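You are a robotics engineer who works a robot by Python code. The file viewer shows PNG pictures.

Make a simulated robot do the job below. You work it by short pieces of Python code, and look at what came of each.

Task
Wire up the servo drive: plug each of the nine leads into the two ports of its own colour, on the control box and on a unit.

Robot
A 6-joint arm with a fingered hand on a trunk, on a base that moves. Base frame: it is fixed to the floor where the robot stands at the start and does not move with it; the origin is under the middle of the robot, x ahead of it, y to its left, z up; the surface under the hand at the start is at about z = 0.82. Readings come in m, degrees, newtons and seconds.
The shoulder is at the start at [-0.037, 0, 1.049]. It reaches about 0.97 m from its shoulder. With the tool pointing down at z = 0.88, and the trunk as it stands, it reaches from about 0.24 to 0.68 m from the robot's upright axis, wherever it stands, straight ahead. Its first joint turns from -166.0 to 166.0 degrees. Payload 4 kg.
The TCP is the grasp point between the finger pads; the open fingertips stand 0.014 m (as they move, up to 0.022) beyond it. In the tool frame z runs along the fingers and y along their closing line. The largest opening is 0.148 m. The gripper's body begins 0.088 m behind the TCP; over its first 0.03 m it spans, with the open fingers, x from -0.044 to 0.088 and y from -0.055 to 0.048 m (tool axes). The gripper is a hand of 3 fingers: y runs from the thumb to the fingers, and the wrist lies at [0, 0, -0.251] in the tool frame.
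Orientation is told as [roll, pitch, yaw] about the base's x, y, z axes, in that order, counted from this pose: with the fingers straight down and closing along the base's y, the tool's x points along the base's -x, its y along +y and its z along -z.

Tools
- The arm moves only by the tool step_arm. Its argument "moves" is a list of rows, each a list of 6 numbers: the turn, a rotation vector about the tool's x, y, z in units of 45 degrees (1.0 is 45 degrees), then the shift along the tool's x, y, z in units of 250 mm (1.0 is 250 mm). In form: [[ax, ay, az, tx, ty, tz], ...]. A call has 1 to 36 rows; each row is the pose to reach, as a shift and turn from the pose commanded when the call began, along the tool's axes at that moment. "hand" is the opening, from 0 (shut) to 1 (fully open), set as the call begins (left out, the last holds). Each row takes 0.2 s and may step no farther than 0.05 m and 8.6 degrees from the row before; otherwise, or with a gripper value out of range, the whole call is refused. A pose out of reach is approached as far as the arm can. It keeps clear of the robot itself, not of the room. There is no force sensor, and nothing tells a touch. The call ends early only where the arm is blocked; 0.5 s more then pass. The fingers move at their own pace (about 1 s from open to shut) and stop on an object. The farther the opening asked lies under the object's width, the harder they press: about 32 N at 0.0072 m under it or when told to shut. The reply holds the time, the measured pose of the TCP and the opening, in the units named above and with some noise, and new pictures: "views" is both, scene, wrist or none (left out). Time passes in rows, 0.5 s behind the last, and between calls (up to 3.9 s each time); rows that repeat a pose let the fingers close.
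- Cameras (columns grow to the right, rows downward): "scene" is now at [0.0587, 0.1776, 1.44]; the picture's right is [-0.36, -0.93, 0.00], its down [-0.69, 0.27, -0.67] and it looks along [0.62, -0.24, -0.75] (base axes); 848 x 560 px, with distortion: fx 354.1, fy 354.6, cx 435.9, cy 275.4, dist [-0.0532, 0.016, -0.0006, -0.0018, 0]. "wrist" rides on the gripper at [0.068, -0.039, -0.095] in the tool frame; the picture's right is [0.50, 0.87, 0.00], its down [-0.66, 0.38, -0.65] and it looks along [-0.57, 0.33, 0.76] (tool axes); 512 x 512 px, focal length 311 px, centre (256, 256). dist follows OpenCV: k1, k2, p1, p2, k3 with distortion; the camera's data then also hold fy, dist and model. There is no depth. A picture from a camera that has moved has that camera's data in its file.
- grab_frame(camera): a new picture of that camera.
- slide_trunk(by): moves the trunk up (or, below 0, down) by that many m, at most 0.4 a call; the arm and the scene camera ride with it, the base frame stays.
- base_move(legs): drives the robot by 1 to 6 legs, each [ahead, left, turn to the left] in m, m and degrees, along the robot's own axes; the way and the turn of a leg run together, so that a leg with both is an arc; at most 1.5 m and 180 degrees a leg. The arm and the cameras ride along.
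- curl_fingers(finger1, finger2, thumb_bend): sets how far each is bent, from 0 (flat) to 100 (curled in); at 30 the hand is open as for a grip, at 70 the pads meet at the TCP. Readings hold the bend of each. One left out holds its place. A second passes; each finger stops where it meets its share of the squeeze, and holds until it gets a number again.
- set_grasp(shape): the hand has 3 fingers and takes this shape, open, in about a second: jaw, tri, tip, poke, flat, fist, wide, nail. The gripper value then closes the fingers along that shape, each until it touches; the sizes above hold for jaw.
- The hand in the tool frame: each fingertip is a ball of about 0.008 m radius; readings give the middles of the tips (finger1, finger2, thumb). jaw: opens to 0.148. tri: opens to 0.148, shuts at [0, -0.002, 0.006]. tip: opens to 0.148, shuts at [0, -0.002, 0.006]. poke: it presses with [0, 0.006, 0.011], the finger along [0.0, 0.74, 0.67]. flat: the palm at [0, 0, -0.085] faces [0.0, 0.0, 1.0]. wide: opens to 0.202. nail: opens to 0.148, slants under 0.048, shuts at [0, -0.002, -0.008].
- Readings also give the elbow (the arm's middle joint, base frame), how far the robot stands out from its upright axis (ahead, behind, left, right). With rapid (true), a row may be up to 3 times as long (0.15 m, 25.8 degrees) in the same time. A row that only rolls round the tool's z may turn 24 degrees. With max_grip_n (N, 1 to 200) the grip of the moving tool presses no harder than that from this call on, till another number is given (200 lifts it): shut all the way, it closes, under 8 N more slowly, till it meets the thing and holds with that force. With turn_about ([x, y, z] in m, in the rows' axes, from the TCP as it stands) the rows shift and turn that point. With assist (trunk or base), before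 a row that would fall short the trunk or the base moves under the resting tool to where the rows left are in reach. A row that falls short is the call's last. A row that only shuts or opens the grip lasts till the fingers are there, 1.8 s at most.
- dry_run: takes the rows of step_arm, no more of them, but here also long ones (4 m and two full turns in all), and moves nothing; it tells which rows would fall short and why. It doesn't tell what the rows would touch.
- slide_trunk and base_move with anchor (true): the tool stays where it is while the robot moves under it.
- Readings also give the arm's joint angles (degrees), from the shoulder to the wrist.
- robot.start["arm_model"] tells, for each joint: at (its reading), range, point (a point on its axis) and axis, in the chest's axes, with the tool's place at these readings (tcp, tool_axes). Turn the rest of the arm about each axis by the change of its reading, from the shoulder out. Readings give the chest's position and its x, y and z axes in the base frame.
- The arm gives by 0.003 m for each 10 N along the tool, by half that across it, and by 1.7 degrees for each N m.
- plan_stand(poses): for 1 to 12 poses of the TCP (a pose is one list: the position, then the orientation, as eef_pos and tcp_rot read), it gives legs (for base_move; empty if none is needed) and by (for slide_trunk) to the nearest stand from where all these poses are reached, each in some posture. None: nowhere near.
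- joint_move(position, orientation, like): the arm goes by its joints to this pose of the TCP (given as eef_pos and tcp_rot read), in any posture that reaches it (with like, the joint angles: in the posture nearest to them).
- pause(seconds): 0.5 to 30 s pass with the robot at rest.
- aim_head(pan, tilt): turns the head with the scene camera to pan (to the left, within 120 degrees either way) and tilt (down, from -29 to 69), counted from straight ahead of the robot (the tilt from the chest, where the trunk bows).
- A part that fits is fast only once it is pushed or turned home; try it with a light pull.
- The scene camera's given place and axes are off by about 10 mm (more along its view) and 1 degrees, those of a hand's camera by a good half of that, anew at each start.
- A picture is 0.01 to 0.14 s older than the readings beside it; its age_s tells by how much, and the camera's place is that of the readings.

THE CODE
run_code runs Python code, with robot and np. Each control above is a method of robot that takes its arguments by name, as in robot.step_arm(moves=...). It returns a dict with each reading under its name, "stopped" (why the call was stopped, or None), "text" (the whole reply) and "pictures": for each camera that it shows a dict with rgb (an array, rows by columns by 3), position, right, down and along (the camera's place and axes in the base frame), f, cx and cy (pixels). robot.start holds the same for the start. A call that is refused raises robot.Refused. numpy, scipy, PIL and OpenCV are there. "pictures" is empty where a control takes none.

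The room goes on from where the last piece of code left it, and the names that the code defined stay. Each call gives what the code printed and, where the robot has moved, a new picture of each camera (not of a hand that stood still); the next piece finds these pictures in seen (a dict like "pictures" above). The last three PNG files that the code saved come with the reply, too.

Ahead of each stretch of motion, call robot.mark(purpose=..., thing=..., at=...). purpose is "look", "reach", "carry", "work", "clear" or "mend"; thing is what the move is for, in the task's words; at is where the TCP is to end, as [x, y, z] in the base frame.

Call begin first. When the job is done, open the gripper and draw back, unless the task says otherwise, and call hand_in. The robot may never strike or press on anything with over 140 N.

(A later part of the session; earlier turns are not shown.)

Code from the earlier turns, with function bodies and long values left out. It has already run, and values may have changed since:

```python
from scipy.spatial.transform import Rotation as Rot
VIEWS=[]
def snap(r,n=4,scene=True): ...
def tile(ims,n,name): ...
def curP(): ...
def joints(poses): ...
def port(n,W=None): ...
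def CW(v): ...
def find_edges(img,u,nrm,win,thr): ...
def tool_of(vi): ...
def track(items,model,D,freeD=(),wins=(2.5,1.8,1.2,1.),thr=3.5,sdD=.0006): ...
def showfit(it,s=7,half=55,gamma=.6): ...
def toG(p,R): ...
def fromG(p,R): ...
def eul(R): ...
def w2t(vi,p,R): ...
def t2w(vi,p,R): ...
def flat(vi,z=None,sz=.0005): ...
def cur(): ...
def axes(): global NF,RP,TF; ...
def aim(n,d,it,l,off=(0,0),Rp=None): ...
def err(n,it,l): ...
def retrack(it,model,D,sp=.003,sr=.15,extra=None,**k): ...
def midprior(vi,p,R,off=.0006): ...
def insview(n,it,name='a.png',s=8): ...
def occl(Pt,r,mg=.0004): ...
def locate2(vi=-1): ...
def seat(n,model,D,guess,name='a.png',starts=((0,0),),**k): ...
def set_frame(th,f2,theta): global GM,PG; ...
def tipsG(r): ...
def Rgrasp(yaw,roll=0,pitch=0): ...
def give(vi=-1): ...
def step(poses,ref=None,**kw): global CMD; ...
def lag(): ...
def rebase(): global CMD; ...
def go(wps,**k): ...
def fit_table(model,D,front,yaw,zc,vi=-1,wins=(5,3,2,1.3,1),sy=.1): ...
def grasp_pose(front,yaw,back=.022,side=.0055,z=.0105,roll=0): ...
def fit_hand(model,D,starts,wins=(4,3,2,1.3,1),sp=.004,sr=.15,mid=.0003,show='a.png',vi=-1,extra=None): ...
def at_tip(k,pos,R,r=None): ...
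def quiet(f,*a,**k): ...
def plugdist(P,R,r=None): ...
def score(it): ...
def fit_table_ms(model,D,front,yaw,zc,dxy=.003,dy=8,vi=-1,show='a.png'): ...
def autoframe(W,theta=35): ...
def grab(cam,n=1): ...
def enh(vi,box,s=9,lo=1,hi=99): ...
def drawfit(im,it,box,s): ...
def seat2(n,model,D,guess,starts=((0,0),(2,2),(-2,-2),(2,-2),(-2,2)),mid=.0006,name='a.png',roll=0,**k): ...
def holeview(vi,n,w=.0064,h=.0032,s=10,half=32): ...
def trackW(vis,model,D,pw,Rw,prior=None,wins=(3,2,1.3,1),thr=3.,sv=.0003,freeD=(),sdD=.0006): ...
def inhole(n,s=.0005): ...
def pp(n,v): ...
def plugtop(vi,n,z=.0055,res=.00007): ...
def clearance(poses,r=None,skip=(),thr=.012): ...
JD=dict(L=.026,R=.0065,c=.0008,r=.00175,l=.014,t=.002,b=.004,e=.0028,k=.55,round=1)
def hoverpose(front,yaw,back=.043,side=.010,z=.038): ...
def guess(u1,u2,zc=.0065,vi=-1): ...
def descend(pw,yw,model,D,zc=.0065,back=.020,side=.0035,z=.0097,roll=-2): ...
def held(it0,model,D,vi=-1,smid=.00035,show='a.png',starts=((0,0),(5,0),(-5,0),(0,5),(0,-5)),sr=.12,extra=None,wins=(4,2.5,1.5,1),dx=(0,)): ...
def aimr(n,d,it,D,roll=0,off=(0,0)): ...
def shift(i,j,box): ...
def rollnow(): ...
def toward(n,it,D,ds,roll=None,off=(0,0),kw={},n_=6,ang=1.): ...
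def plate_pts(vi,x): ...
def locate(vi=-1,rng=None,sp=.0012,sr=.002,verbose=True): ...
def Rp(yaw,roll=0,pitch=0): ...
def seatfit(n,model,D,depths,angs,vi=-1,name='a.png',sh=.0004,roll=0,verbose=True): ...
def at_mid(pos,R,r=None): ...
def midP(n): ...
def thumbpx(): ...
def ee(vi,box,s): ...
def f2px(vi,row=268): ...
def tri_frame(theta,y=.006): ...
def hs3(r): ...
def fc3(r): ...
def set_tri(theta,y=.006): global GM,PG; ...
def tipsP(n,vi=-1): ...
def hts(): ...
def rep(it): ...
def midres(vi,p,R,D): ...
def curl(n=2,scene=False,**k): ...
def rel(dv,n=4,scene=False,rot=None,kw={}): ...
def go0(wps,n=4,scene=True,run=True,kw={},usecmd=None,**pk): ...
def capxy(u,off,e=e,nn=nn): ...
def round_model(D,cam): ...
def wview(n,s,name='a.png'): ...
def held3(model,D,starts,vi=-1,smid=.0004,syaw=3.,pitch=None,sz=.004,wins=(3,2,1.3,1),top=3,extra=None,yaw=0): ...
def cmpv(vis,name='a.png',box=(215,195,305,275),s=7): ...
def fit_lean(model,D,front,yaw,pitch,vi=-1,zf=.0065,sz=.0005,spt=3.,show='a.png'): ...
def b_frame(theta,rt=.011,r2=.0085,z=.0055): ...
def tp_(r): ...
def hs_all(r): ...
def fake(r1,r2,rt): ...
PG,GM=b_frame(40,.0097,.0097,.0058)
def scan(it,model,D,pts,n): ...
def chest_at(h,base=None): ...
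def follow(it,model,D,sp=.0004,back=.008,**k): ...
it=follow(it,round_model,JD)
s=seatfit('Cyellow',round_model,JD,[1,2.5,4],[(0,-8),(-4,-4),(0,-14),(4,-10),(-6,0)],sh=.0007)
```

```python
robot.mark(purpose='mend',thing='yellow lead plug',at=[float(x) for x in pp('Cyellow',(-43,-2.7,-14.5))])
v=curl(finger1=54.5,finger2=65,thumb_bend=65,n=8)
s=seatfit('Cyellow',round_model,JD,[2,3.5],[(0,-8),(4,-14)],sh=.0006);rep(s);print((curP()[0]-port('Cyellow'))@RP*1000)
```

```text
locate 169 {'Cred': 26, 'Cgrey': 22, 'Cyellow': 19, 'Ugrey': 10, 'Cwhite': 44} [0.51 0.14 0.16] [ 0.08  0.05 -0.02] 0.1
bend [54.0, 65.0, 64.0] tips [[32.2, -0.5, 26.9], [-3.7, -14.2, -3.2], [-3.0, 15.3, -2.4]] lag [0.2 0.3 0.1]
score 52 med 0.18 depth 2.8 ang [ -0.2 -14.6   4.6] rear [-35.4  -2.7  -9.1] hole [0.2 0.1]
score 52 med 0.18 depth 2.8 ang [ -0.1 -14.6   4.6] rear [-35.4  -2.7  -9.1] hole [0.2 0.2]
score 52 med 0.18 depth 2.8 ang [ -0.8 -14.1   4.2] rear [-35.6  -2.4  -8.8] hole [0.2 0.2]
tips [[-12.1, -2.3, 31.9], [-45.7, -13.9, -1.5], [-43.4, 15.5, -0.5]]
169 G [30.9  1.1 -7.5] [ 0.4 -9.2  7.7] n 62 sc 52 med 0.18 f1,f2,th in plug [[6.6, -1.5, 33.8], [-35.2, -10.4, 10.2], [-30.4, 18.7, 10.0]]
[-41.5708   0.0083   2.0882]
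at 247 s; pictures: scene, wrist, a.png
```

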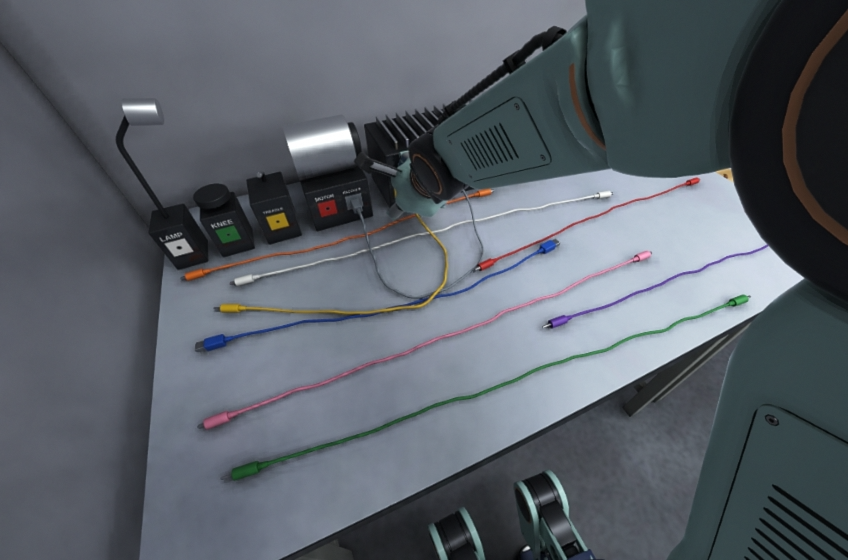

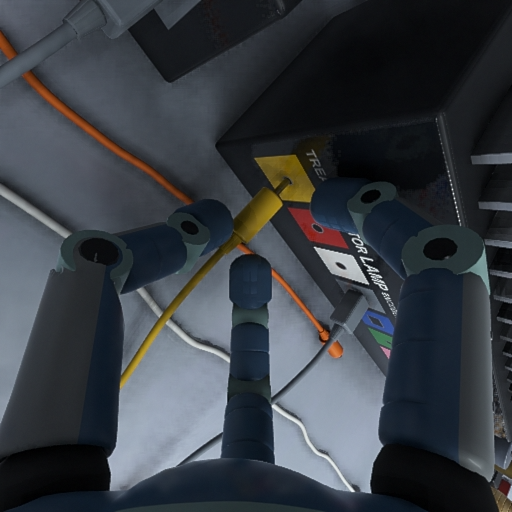

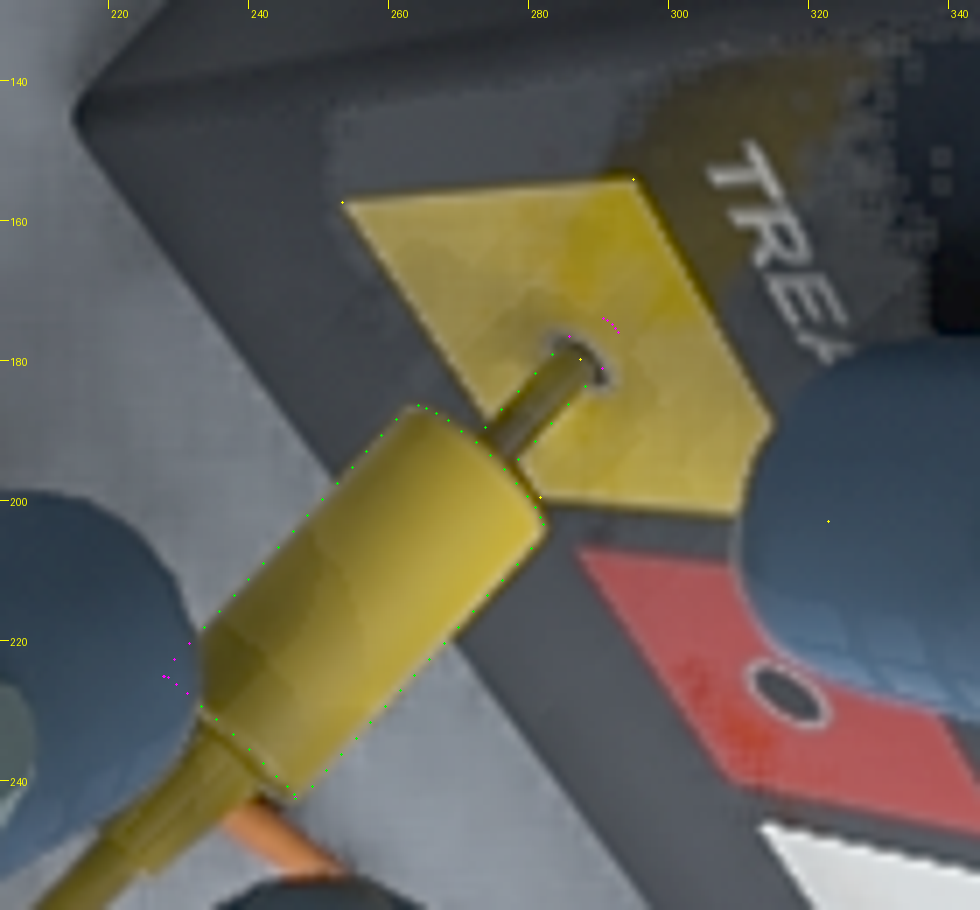

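```python
rebase()
v=rel([(-1.2,-1.5,-4),(-1.5,-3,-11),(-1.4,-3.2,-16),(-1.2,-3.2,-17.8)],n=8)
s=seatfit('Cyellow',round_model,JD,[2,3.5],[(0,-8),(4,-14)],sh=.0006);rep(s);print((curP()[0]-port('Cyellow'))@RP*1000)
```

```text
locate 170 {'Cwhite': 29, 'Cyellow': 15, 'Cred': 8, 'Cgrey': 14} [ 0.56  0.7  -0.33] [ 0.04  0.01 -0.03] 0.08
moved [ -1.39  -2.98 -18.05] asked [ -1.2  -3.2 -17.8] lag [-0.2  0.2 -0.2] tips [[32.2, -0.5, 26.9], [-3.7, -14.2, -3.2], [-3.0, 15.3, -2.4]]
score 55 med 0.20 depth 2.3 ang [ -0.7 -12.5   3.8] rear [-36.2  -2.2  -8. ] hole [0.1 0. ]
score 55 med 0.21 depth 2.8 ang [-0.3 -9.6  1.9] rear [-36.2  -1.3  -6.6] hole [-0.2 -0.5]
score 55 med 0.19 depth 2.4 ang [ -0.  -13.1   4.2] rear [-36.1  -2.4  -8.3] hole [0.2 0.2]
tips [[-13.5, -5.2, 13.8], [-47.1, -16.9, -19.6], [-44.8, 12.5, -18.5]]
170 G [33.2  4.3 10.6] [-0.2 -7.2  6.9] n 69 sc 55 med 0.2 f1,f2,th in plug [[0.5, -4.7, 16.4], [-40.2, -13.9, -8.8], [-35.9, 15.3, -8.5]]
[-42.9564  -2.9683 -15.9612]
at 248 s; pictures: scene, wrist, a.png
```

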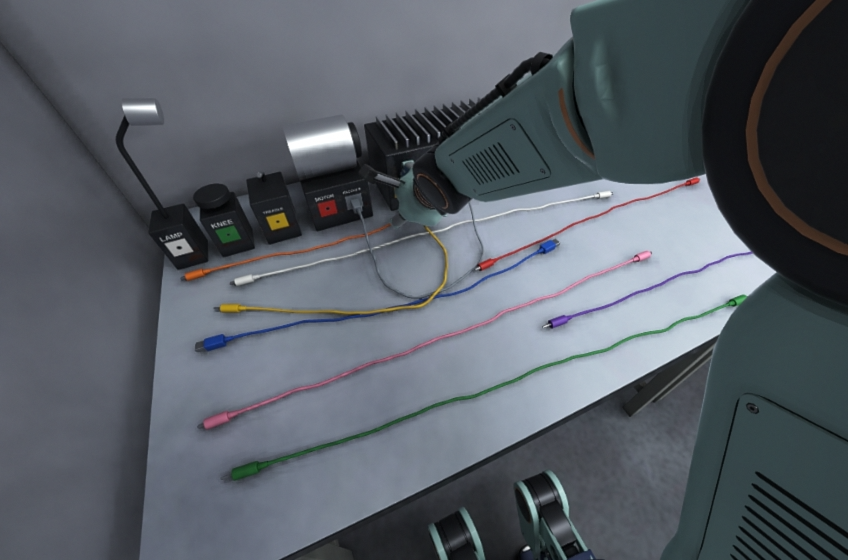

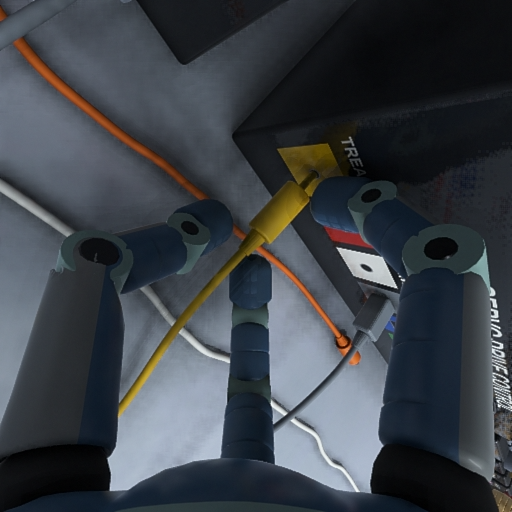

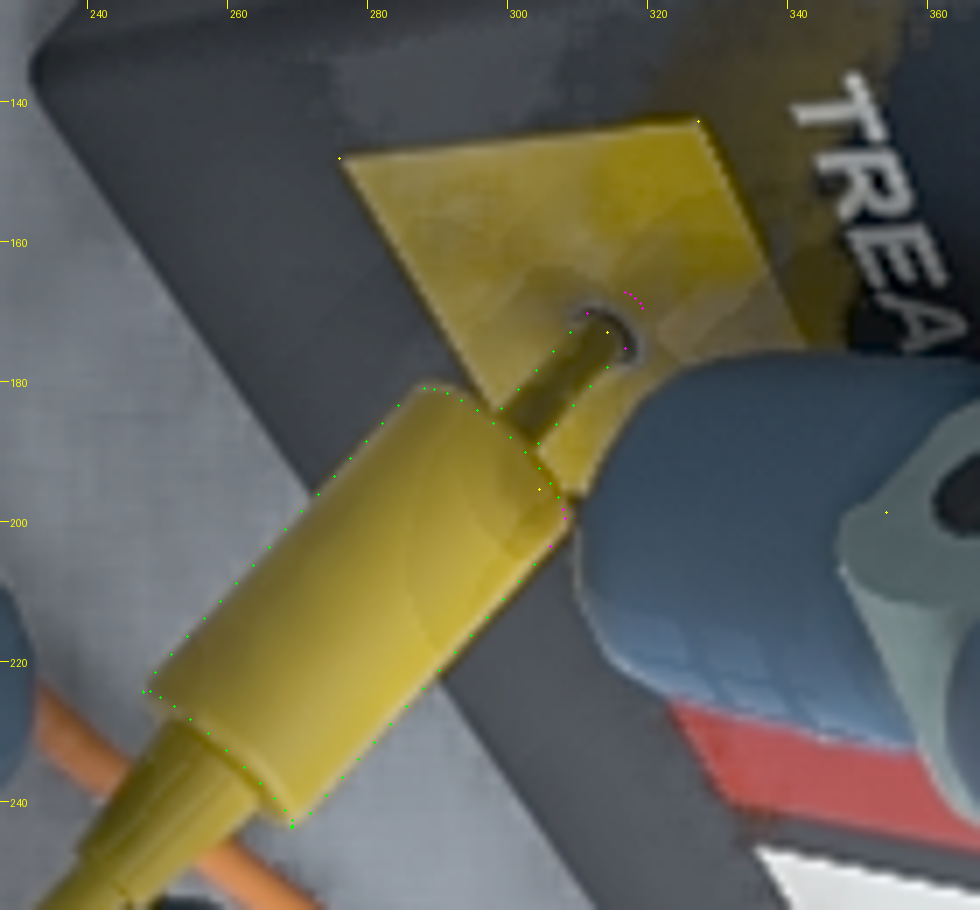

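```python
v=curl(finger2=70.5,thumb_bend=70.5,n=8)
s=seatfit('Cyellow',round_model,JD,[2.5,4],[(0,-4),(4,-10)],sh=.0005);rep(s);print((curP()[0]-port('Cyellow'))@RP*1000)
```

```text
locate 171 {'Cwhite': 29, 'Cyellow': 15, 'Cred': 8, 'Cgrey': 14} [ 0.6   0.64 -0.28] [ 0.04  0.01 -0.03] 0.08
bend [54.0, 69.0, 70.0] tips [[32.2, -0.5, 26.9], [0.4, -7.4, 0.1], [-0.3, 6.5, -0.1]] lag [-0.2  0.1  0. ]
score 53 med 0.18 depth 2.8 ang [-0.6 -8.2  5.6] rear [-36.2  -3.7  -5.5] hole [-0.2 -0.3]
score 50 med 0.21 depth 3.0 ang [-0.3 -8.9  6.1] rear [-35.9  -4.   -6. ] hole [-0.2 -0.3]
score 50 med 0.21 depth 2.3 ang [ -0.6 -10.7   7.4] rear [-36.3  -4.6  -6.7] hole [0.1 0.2]
tips [[-13.5, -5.3, 14.1], [-43.0, -10.5, -15.6], [-42.9, 3.4, -15.8]]
171 G [33.6  3.7 10.8] [ 0.  -2.9  8.8] n 64 sc 53 med 0.18 f1,f2,th in plug [[-1.2, -4.0, 16.2], [-35.0, -5.9, -8.9], [-33.6, 7.9, -9.2]]
[-43.007   -3.0603 -15.6871]
at 249 s; pictures: scene, wrist, a.png
```

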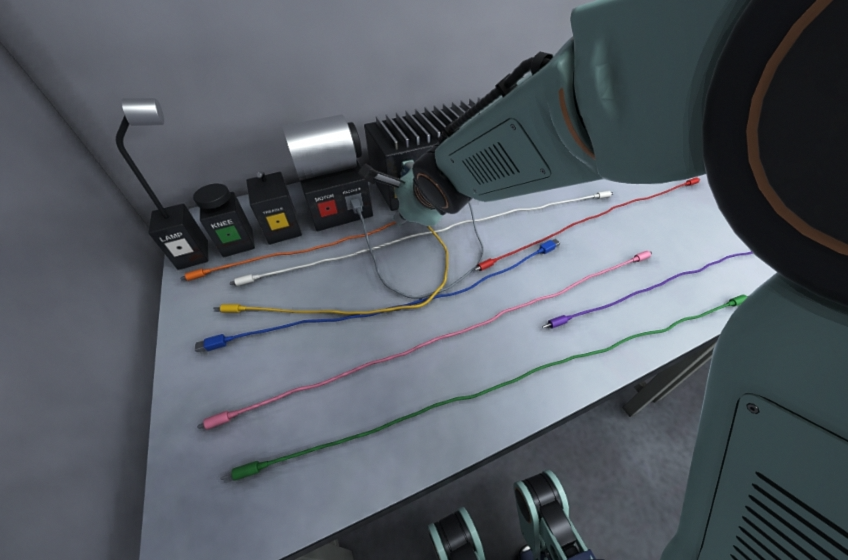

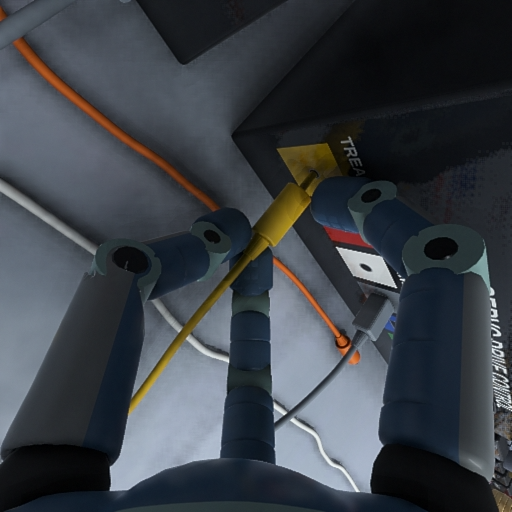

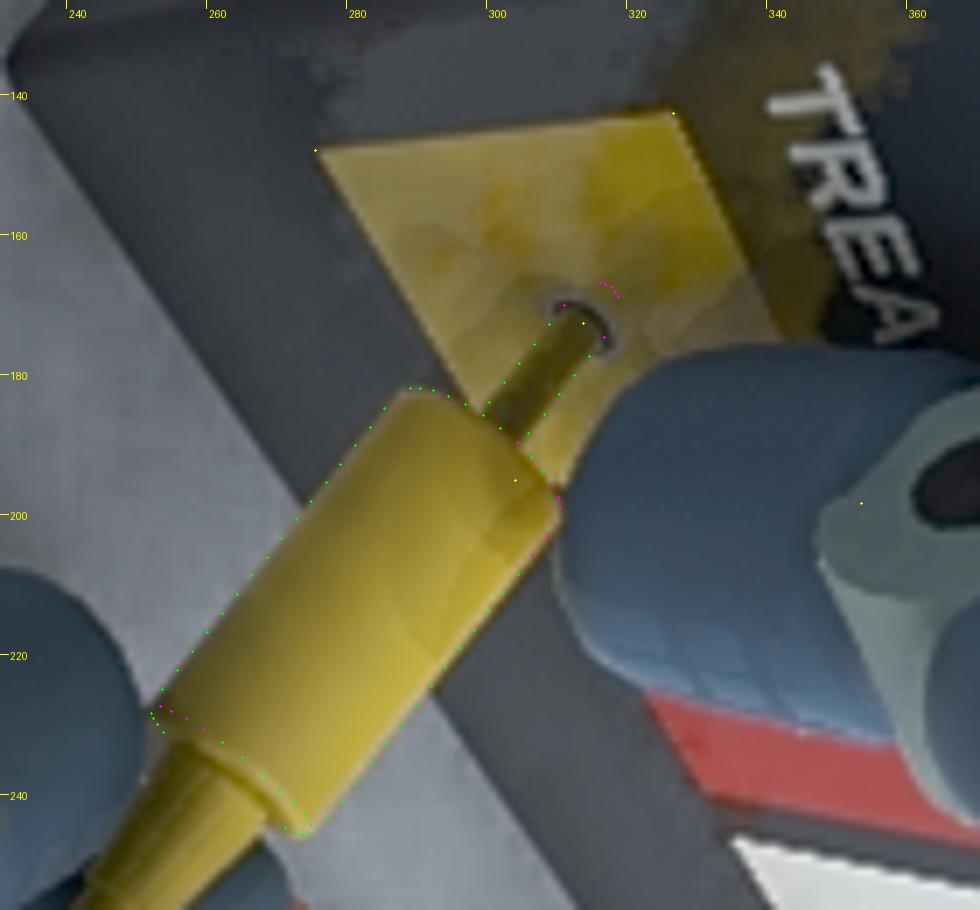

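```python
print(eul(RP.T@curP()[1]@GM.T),VIEWS[-1]['r']['joint angles'])
for yw_ in(-3,0,2):
  for pt in(5,8,10,12):
    print(yw_,pt,joints([(pp('Cyellow',(x,0,-9)),Rp(yw_,0,pt)) for x in(-42,-33)])[0].round(0).tolist())
```

```text
[ 0.2 -5.4 -3.2] [-2.8, 4.9, 0.0, 111.1, -26.2, 5.4, 87.9]
-3 5 [[-3.0, 5.0, 110.0, -23.0, 7.0, 84.0], [-3.0, 6.0, 108.0, -21.0, 8.0, 83.0]]
-3 8 [[-3.0, 4.0, 113.0, -65.0, 3.0, 126.0], [-3.0, 5.0, 111.0, -55.0, 3.0, 117.0]]
-3 10 [[-3.0, 4.0, 114.0, -110.0, 3.0, 172.0], [-3.0, 5.0, 112.0, -111.0, 3.0, 172.0]]
-3 12 [[-3.0, 4.0, 116.0, 29.0, -6.0, 33.0], [-3.0, 5.0, 114.0, 32.0, -6.0, 30.0]]
0 5 [[-2.0, 5.0, 110.0, 5.0, 6.0, 54.0], [-2.0, 6.0, 108.0, 4.0, 7.0, 55.0]]
0 8 [[-2.0, 4.0, 113.0, 26.0, 1.0, 33.0], [-2.0, 5.0, 111.0, 18.0, 2.0, 41.0]]
0 10 [[-2.0, 4.0, 114.0, -19.0, -2.0, 78.0], [-2.0, 5.0, 112.0, -25.0, -2.0, 84.0]]
0 12 [[-2.0, 4.0, 116.0, -8.0, -6.0, 67.0], [-2.0, 5.0, 114.0, -9.0, -5.0, 67.0]]
2 5 [[-1.0, 5.0, 110.0, 23.0, 7.0, 34.0], [-1.0, 6.0, 108.0, 21.0, 8.0, 37.0]]
2 8 [[-1.0, 4.0, 113.0, -115.0, -3.0, 172.0], [-1.0, 5.0, 111.0, -115.0, -3.0, 172.0]]
2 10 [[-1.0, 4.0, 114.0, -58.0, -4.0, 115.0], [-1.0, 5.0, 112.0, -66.0, -3.0, 123.0]]
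2 12 [[-1.0, 4.0, 116.0, -31.0, -6.0, 88.0], [-1.0, 5.0, 114.0, -34.0, -6.0, 91.0]]
at 249 s; pictures: none, as the robot has not moved
```

```python
rebase()
v=go([(pp('Cyellow',(-42.9,0,-9.0)),Rp(-.3,0,15))],vmax=.003,wmax=2.5,n=8,scene=False)
print(v['r']['joint angles'])
s=seatfit('Cyellow',round_model,JD,[2.5,4],[(0,0),(3,-4)],sh=.0005);rep(s);print((curP()[0]-port('Cyellow'))@RP*1000)
```

```text
clearance mm: {'unit': (4.3, 'f1dip', 0)}
7 rows; q min [  -3.    4.  111. -112.    2.   91.] max [ -3.   5. 114. -29.   5. 172.] err 0.024
Traceback (most recent call last):
  File "code250", line 2, in <module>
    v=go([(pp('Cyellow',(-42.9,0,-9.0)),Rp(-.3,0,15))],vmax=.003,wmax=2.5,n=8,scene=False)
  File "code52", line 36, in go
    pk={a:b for a,b in k.items() if a in('vmax','wmax','ease','nmin')};clearance(path(wps,**pk),skip=k.pop('skip',()));return go0(wps,**k)
                                                                                                                              ~~~^^^^^^^^^
  File "code194", line 27, in go0
    assert e<.001,'out of reach'
           ^^^^^^
AssertionError: out of reach
at 249 s; pictures: none, as the robot has not moved
```

```python
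def rows_of(poses,ref=None):
    p0,Rc0=cur() if ref is None else ref
    return [[float(x) for x in np.r_[Rot.from_matrix(Rc0.T@R).as_rotvec(degrees=True)/45,Rc0.T@(P-R@PG-p0)/.25]] for P,R in poses]
poses=[(pp('Cyellow',p),Rp(y_,0,t_)) for p,y_,t_ in[((-43,-1.8,-14),-1.6,5.4),((-42.9,-.3,-12),-.5,6),((-42.9,0,-10.5),-.45,8.5),((-42.9,0,-9.6),-.45,11.5),((-42.9,0,-9.1),-.45,14),((-42.9,0,-9),-.45,15)]]
Q,e=joints(poses);print(Q.round(0),e)
print(robot.dry_run(moves=rows_of(poses))['text'])
```

```text
[[ -2.   5. 111. -11.   5.  71.]
 [ -2.   5. 111.   1.   4.  58.]
 [ -2.   4. 113.  36.   0.  23.]
 [ -2.   4. 116.  -2.  -5.  62.]
 [ -2.   4. 117.  -2.  -9.  61.]
 [ -2.   4. 118.  -1. -11.  61.]] 3.4526535296768626e-09
every row is in reach
fingertips at the last pose, as now bent (base frame): [[0.799, 0.1, 0.891], [0.775, 0.092, 0.858], [0.775, 0.107, 0.858]]
at 249 s; pictures: scene, wrist
```

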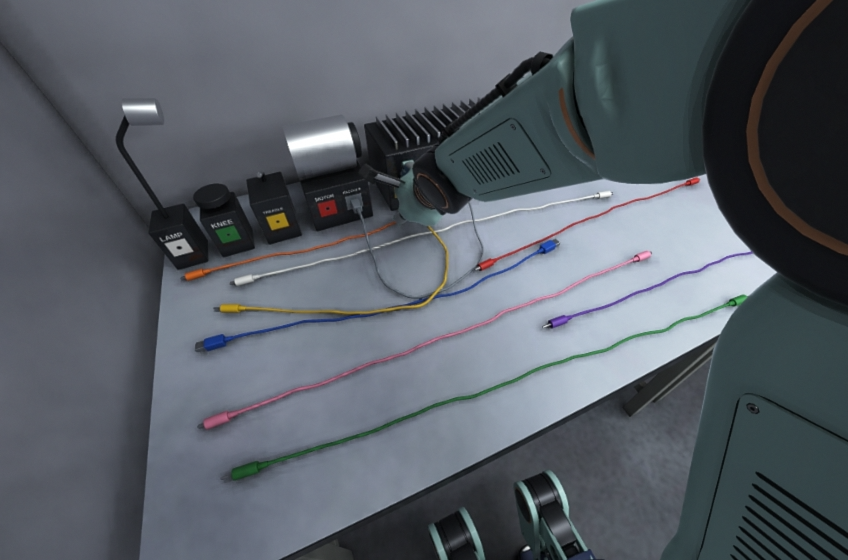

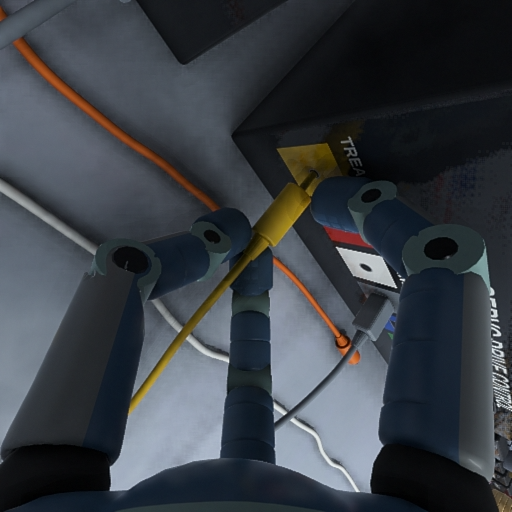

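```python
poses.pop(2)
r=step(poses);v=snap(r,8,False);locate()
print(v['r']['joint angles'],eul(RP.T@curP()[1]@GM.T))
s=seatfit('Cyellow',round_model,JD,[2.5,4],[(0,0),(3,-4)],sh=.0005);rep(s);print((curP()[0]-port('Cyellow'))@RP*1000)
```

```text
locate 172 {'Cred': 21, 'Cgrey': 18, 'Cyellow': 17, 'Ugrey': 7, 'Cwhite': 44} [0.72 0.35 0.27] [0.06 0.   0.03] 0.12
[-2.1, 3.7, 0.0, 118.3, 0.2, -10.7, 59.1] [ -0.  -15.   -0.5]
score 62 med 0.12 depth 2.3 ang [0.  1.2 1.3] rear [-37.3  -1.    0.8] hole [-0.1 -0. ]
score 62 med 0.11 depth 2.3 ang [0.  1.2 1.4] rear [-37.3  -1.1   0.7] hole [-0.2 -0. ]
score 57 med 0.14 depth 1.7 ang [-0.   3.4 -0.6] rear [-37.9   0.1   2.1] hole [-0.3 -0.2]
tips [[-19.3, -0.5, 25.1], [-43.5, -6.9, -9.2], [-43.6, 6.8, -9.4]]
172 G [33.6 -0.4  0.7] [ 0.5 16.2  1.9] n 71 sc 62 med 0.12 f1,f2,th in plug [[-8.7, 0.2, 24.7], [-32.3, -5.8, -10.1], [-32.1, 7.9, -10.3]]
[-43.4084   0.2514  -9.1975]
at 250 s; pictures: scene, wrist, a.png
```

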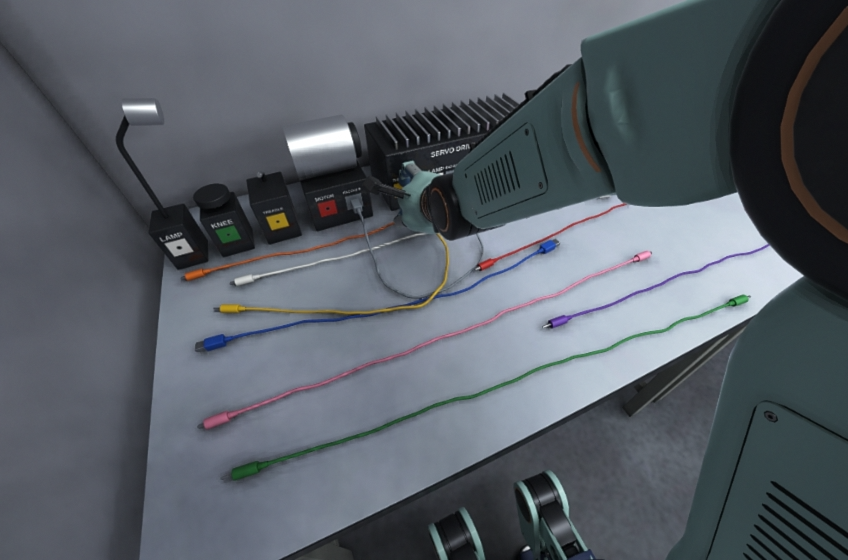

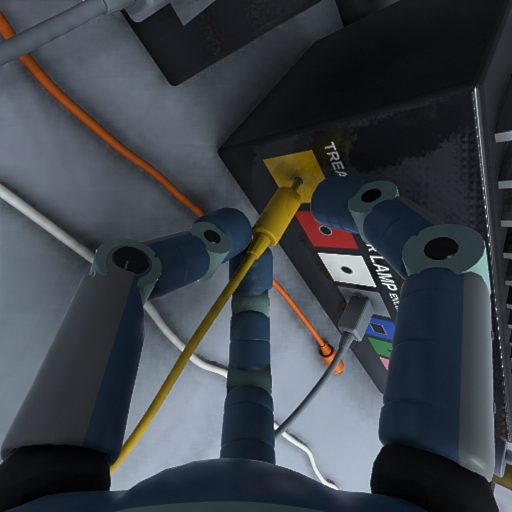

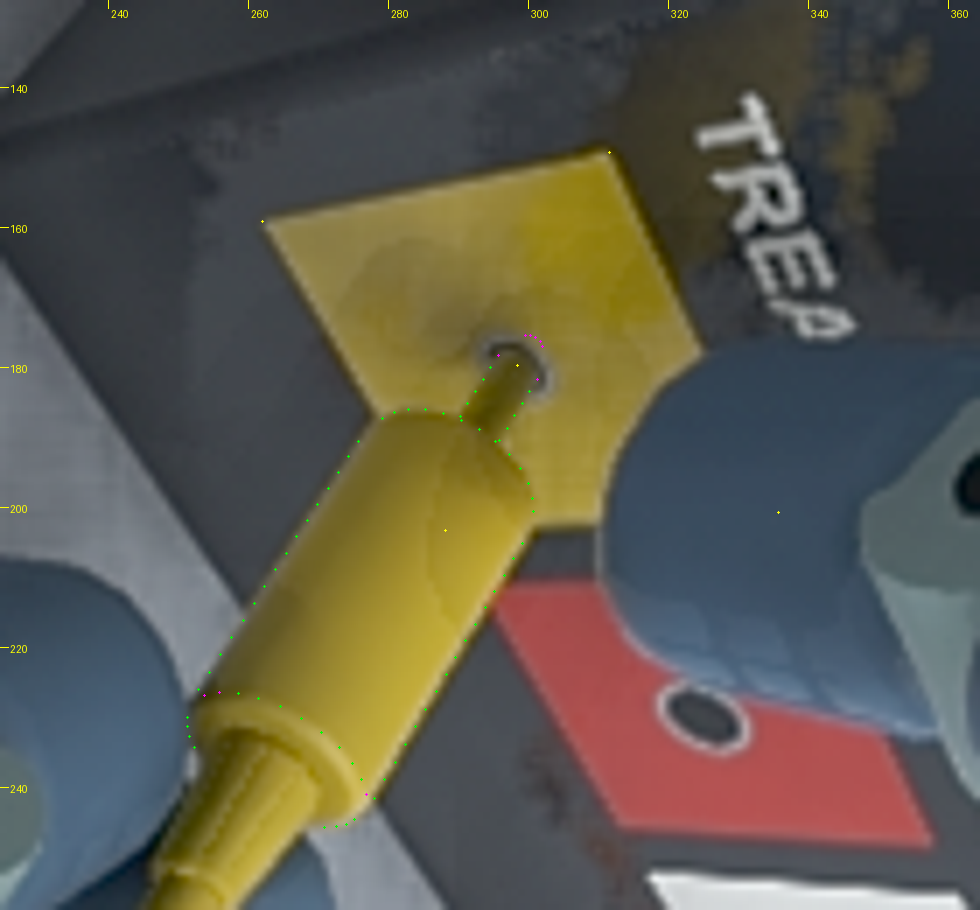

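```python
robot.mark(purpose='work',thing='yellow lead plug',at=[float(x) for x in pp('Cyellow',(-31,0,-9))])
v=rel([(2.0,.5,-.5)],n=4)
s=seatfit('Cyellow',round_model,JD,[4],[(0,0)],sh=.0005,name=None);rep(s)
v=curl(finger1=64,finger2=70.5,thumb_bend=70.5,n=8)
s=seatfit('Cyellow',round_model,JD,[3,4.5],[(0,0),(2,-3)],sh=.0005);rep(s);print((curP()[0]-port('Cyellow'))@RP*1000)
```

```text
locate 173 {'Cred': 22, 'Cgrey': 18, 'Cyellow': 16, 'Ugrey': 8, 'Cwhite': 44} [ 0.32 -0.11  0.4 ] [0.06 0.03 0.01] 0.13
moved [ 1.97  0.93 -0.81] asked [ 2.   0.5 -0.5] lag [-0.5  0.7 -0.5] tips [[32.2, -0.5, 26.9], [0.1, -6.9, 0.6], [-0.3, 6.5, -0.1]]
score 56 med 0.16 depth 3.2 ang [-0.   0.6 -0.8] rear [-36.4   0.6   0.4] hole [0. 0.]
tips [[-17.2, 0.4, 24.3], [-41.6, -5.8, -9.4], [-41.6, 7.7, -10.2]]
173 G [32.8 -0.7  1.7] [-0.1 15.5 -0.3] n 64 sc 56 med 0.16 f1,f2,th in plug [[-7.3, 0.1, 24.1], [-31.2, -6.4, -9.8], [-31.4, 7.0, -10.6]]
locate 174 {'Cwhite': 14, 'Cyellow': 21, 'Ugrey': 8, 'Cgrey': 9} [ 0.45 -0.06  0.49] [ 0.04  0.04 -0.03] 0.07
bend [63.0, 69.0, 70.0] tips [[20.6, -0.7, 16.2], [0.2, -7.9, -0.5], [-0.3, 6.5, -0.1]] lag [-0.3  0.7 -0.6]
score 41 med 0.17 depth 2.4 ang [ 0.1 -1.5 -0.6] rear [-37.1   0.4  -1.1] hole [ 0.1 -0.2]
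score 41 med 0.17 depth 2.4 ang [ 0.  -1.4 -0.6] rear [-37.2   0.5  -1.1] hole [ 0.1 -0.2]
score 40 med 0.13 depth 2.4 ang [ 0.1 -1.5 -0.7] rear [-37.2   0.5  -1.1] hole [ 0.  -0.2]
tips [[-25.6, 0.3, 10.8], [-41.0, -6.7, -10.6], [-41.4, 7.7, -10.3]]
174 G [31.8 -0.7  1.5] [ 0.1 13.5 -0. ] n 48 sc 41 med 0.17 f1,f2,th in plug [[-14.3, 0.0, 11.7], [-30.2, -7.2, -9.3], [-30.8, 7.2, -9.1]]
[-41.2422   1.1657 -10.1218]
at 253 s; pictures: scene, wrist, a.png
```

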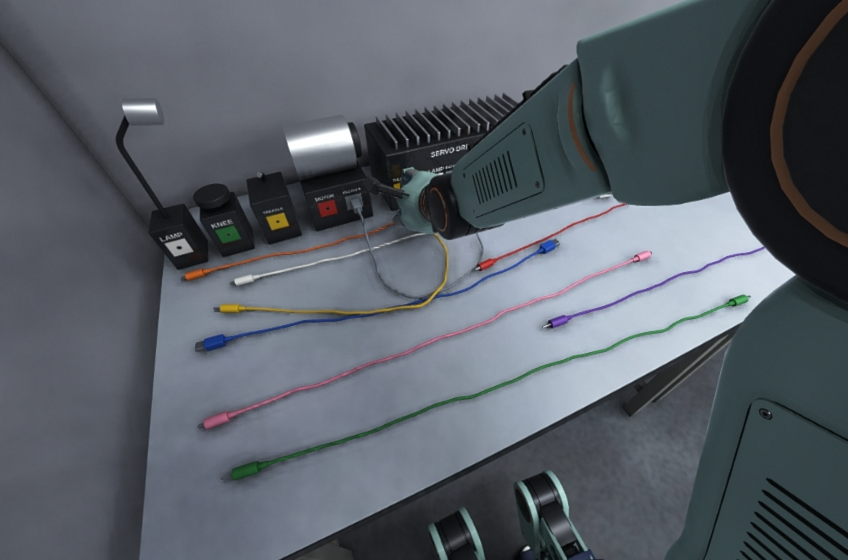

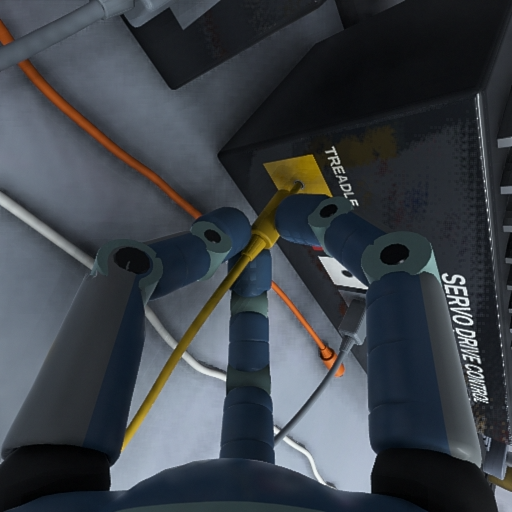

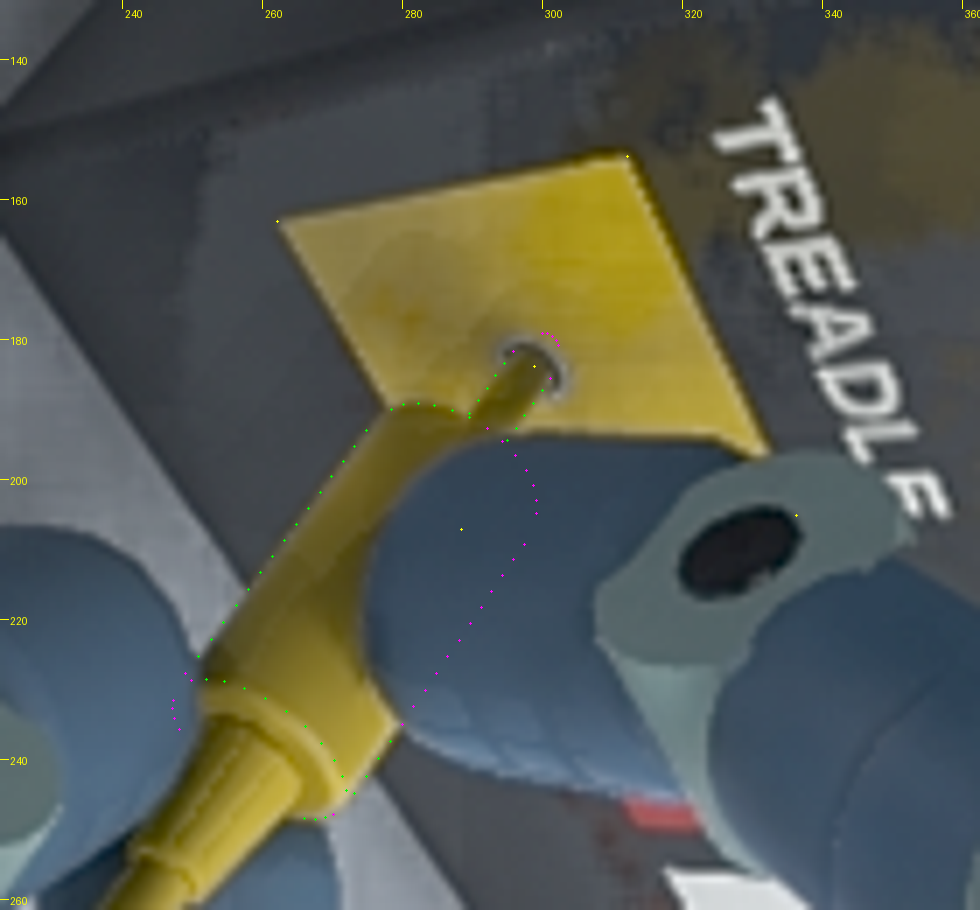

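```python
v=curl(finger1=66.5,finger2=70.5,thumb_bend=70.5,n=6)
s=seatfit('Cyellow',round_model,JD,[2.5],[(0,-2),(0,-5)],sh=.0005,name=None,verbose=False);rep(s);im0=insview('Cyellow',s,None,s=6)
v=rel([(2,-.5,.8),(4.5,-.8,1.2)],n=8)
s=seatfit('Cyellow',round_model,JD,[3,4.5,6],[(0,0),(2,-3)],sh=.0005,name=None);rep(s);print((curP()[0]-port('Cyellow'))@RP*1000)
tile([im0,insview('Cyellow',s,None,s=6)],2,'a.png')
```

```text
locate 175 {'Cwhite': 5, 'Cyellow': 21, 'Ugrey': 9, 'Cgrey': 7} [ 1.28  0.94 -0.6 ] [ 0.06  0.03 -0.04] 0.04
bend [64.0, 69.0, 68.0] tips [[18.4, 1.2, 11.9], [-0.2, -7.5, -0.6], [-0.8, 8.8, 1.0]] lag [-1.1  0.3  3.4]
score 32 med 0.19 depth 3.7 ang [-0.  -4.5  0.7] rear [-35.8  -0.3  -2.8] hole [0.1 0. ]
tips [[-27.5, 2.0, 10.4], [-42.1, -6.6, -6.7], [-43.0, 9.6, -5.4]]
175 G [32.6 -0.6 -3.6] [ 0.3 11.2  1.2] n 43 sc 32 med 0.19 f1,f2,th in plug [[-16.9, 2.2, 12.4], [-32.9, -6.2, -3.4], [-33.4, 10.1, -2.0]]
locate 176 {'Cwhite': 13, 'Cyellow': 20, 'Ugrey': 11, 'Cgrey': 8} [ 0.2   1.41 -0.62] [ 0.07  0.   -0.04] 0.08
moved [ 4.48 -0.84  1.04] asked [ 4.5 -0.8  1.2] lag [-1.1  0.3  3.3] tips [[17.7, 1.3, 10.1], [-0.2, -7.5, -0.6], [-0.7, 10.0, -0.2]]
score 26 med 0.15 depth 4.0 ang [ 0.  -0.1 -0.8] rear [-35.5   0.7  -0.2] hole [ 0.2 -0.1]
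score 25 med 0.13 depth 4.2 ang [ 0.1 -0.5 -0.3] rear [-35.4   0.4  -0.5] hole [ 0.2 -0.2]
score 25 med 0.21 depth 1.3 ang [-0.2  4.2 -4.3] rear [-38.1   2.7   2.6] hole [-0.1 -0.2]
tips [[-23.1, 1.2, 9.3], [-37.6, -7.5, -5.7], [-38.0, 10.0, -5.5]]
176 G [28.4  0.5 -2.8] [-0.1 15.4 -0.3] n 34 sc 27 med 0.15 f1,f2,th in plug [[-13.8, 0.7, 9.5], [-28.1, -8.2, -5.5], [-28.8, 9.3, -5.3]]
[-37.496    0.0061  -5.0833]
at 254 s; pictures: scene, wrist, a.png
```

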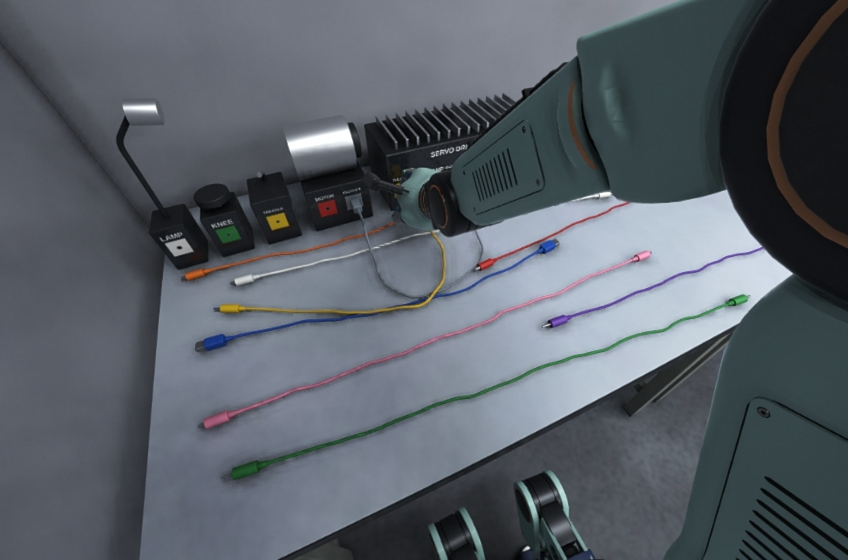

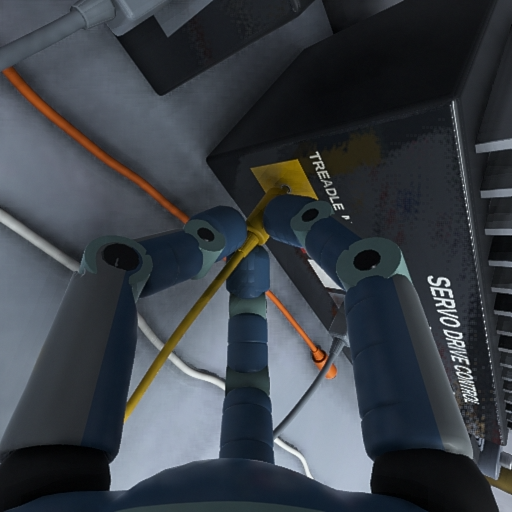

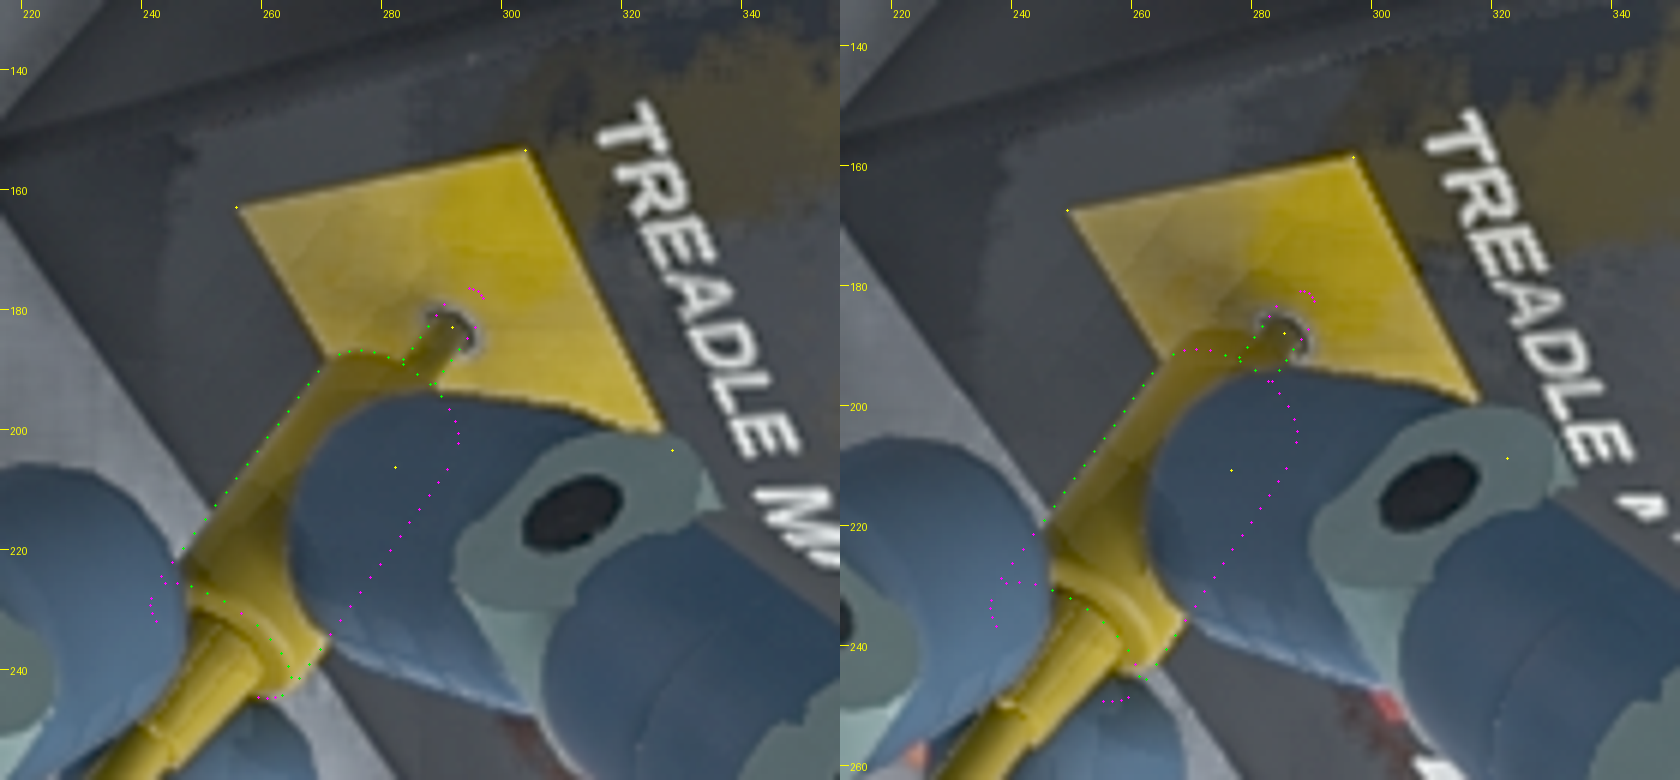

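```python
v=snap(VIEWS[-1]['r'],12,False);locate()
s=seatfit('Cyellow',round_model,JD,[6,7.5,9],[(0,-3),(2,-7),(4,-11)],sh=.0005,name='a.png');rep(s);print((curP()[0]-port('Cyellow'))@RP*1000)
```

```text
locate 177 {'Cwhite': 13, 'Cyellow': 20, 'Ugrey': 11, 'Cgrey': 8} [ 0.2   1.41 -0.61] [ 0.07  0.   -0.04] 0.08
score 30 med 0.21 depth 6.7 ang [ 0.   0.2 -1. ] rear [-32.9   0.7   0.1] hole [ 0.2 -0. ]
score 25 med 0.17 depth 7.3 ang [ 0.2 -3.3  0.3] rear [-32.3  -0.2  -1.8] hole [-0.   0.1]
score 24 med 0.19 depth 8.6 ang [ -0.3 -11.8   5.5] rear [-30.   -3.   -6.2] hole [-0.1  0.1]
tips [[-23.1, 1.2, 9.4], [-37.6, -7.5, -5.7], [-38.0, 10.0, -5.5]]
177 G [31.   0.5 -3.3] [-0.1 15.7 -0.5] n 37 sc 30 med 0.21 f1,f2,th in plug [[-16.5, 0.6, 9.3], [-30.7, -8.3, -5.8], [-31.5, 9.2, -5.5]]
[-37.4964   0.0062  -5.0813]
at 254 s; pictures: a.png
```

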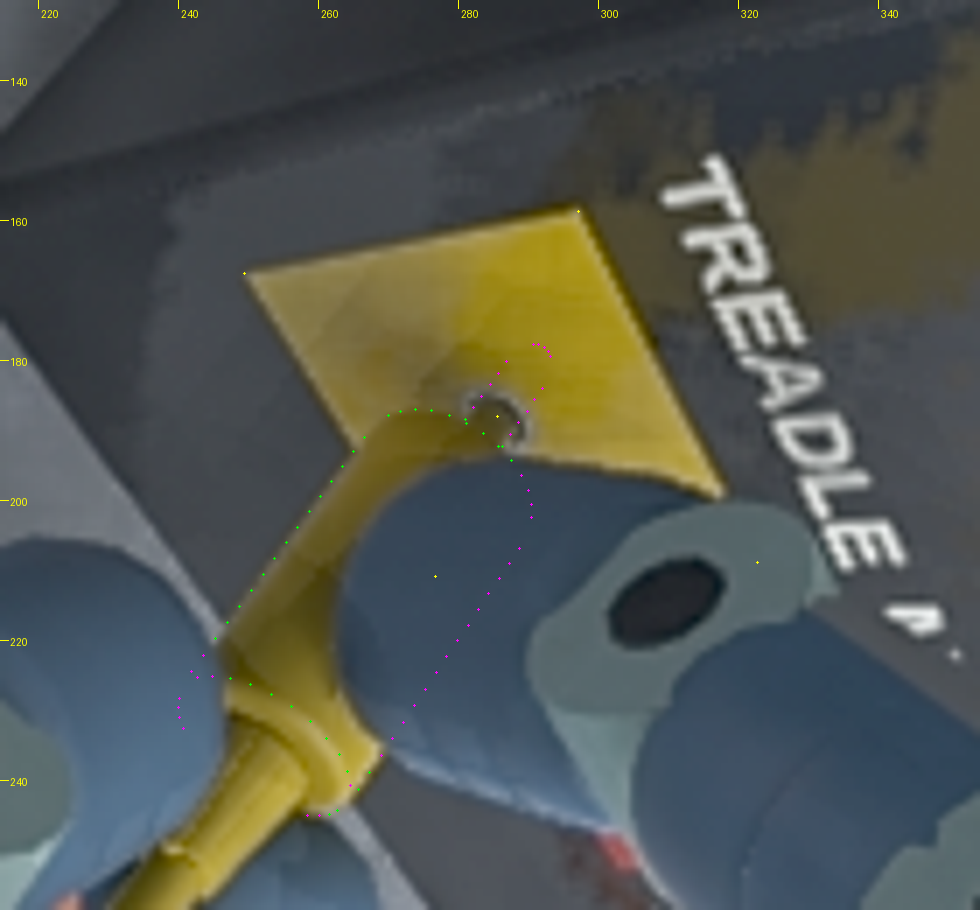

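```python
v=rel([(1.5,-.2,1.5),(4,-.4,2.5),(6.5,-.4,2.8)],n=10)
s=seatfit('Cyellow',round_model,JD,[10,12,13.4],[(0,0),(1,-3)],sh=.0005,name='a.png');rep(s);print((curP()[0]-port('Cyellow'))@RP*1000)
```

```text
locate 178 {'Cwhite': 20, 'Cyellow': 19, 'Ugrey': 11, 'Cgrey': 12} [ 0.84  0.29 -0.19] [ 0.04  0.05 -0.05] 0.05
moved [ 2.04 -0.12 -1.06] asked [ 6.5 -0.4  2.8] lag [-5.6  0.6 -0.5] tips [[20.0, -1.8, 15.5], [1.8, -10.0, -1.6], [2.0, 6.7, -0.4]]
score 31 med 0.14 depth 11.1 ang [-0.1 -0.2  3.5] rear [-28.5  -1.8   0. ] hole [-0.   0.1]
score 30 med 0.14 depth 11.0 ang [-0.  -0.1  3.5] rear [-28.5  -1.7   0.1] hole [-0.   0.1]
score 30 med 0.15 depth 11.0 ang [-0.  -0.2  3.2] rear [-28.5  -1.7   0.1] hole [-0.1  0.2]
tips [[-20.0, -2.1, 13.9], [-33.4, -10.1, -7.3], [-33.4, 6.6, -6.1]]
178 G [33.7  0.2 -2.3] [ 0.9 14.4  4.1] n 38 sc 31 med 0.14 f1,f2,th in plug [[-17.8, -0.8, 13.8], [-31.7, -8.0, -7.3], [-30.6, 8.6, -6.0]]
[-35.4571  -0.1125  -6.1407]
at 256 s; pictures: scene, wrist, a.png
```

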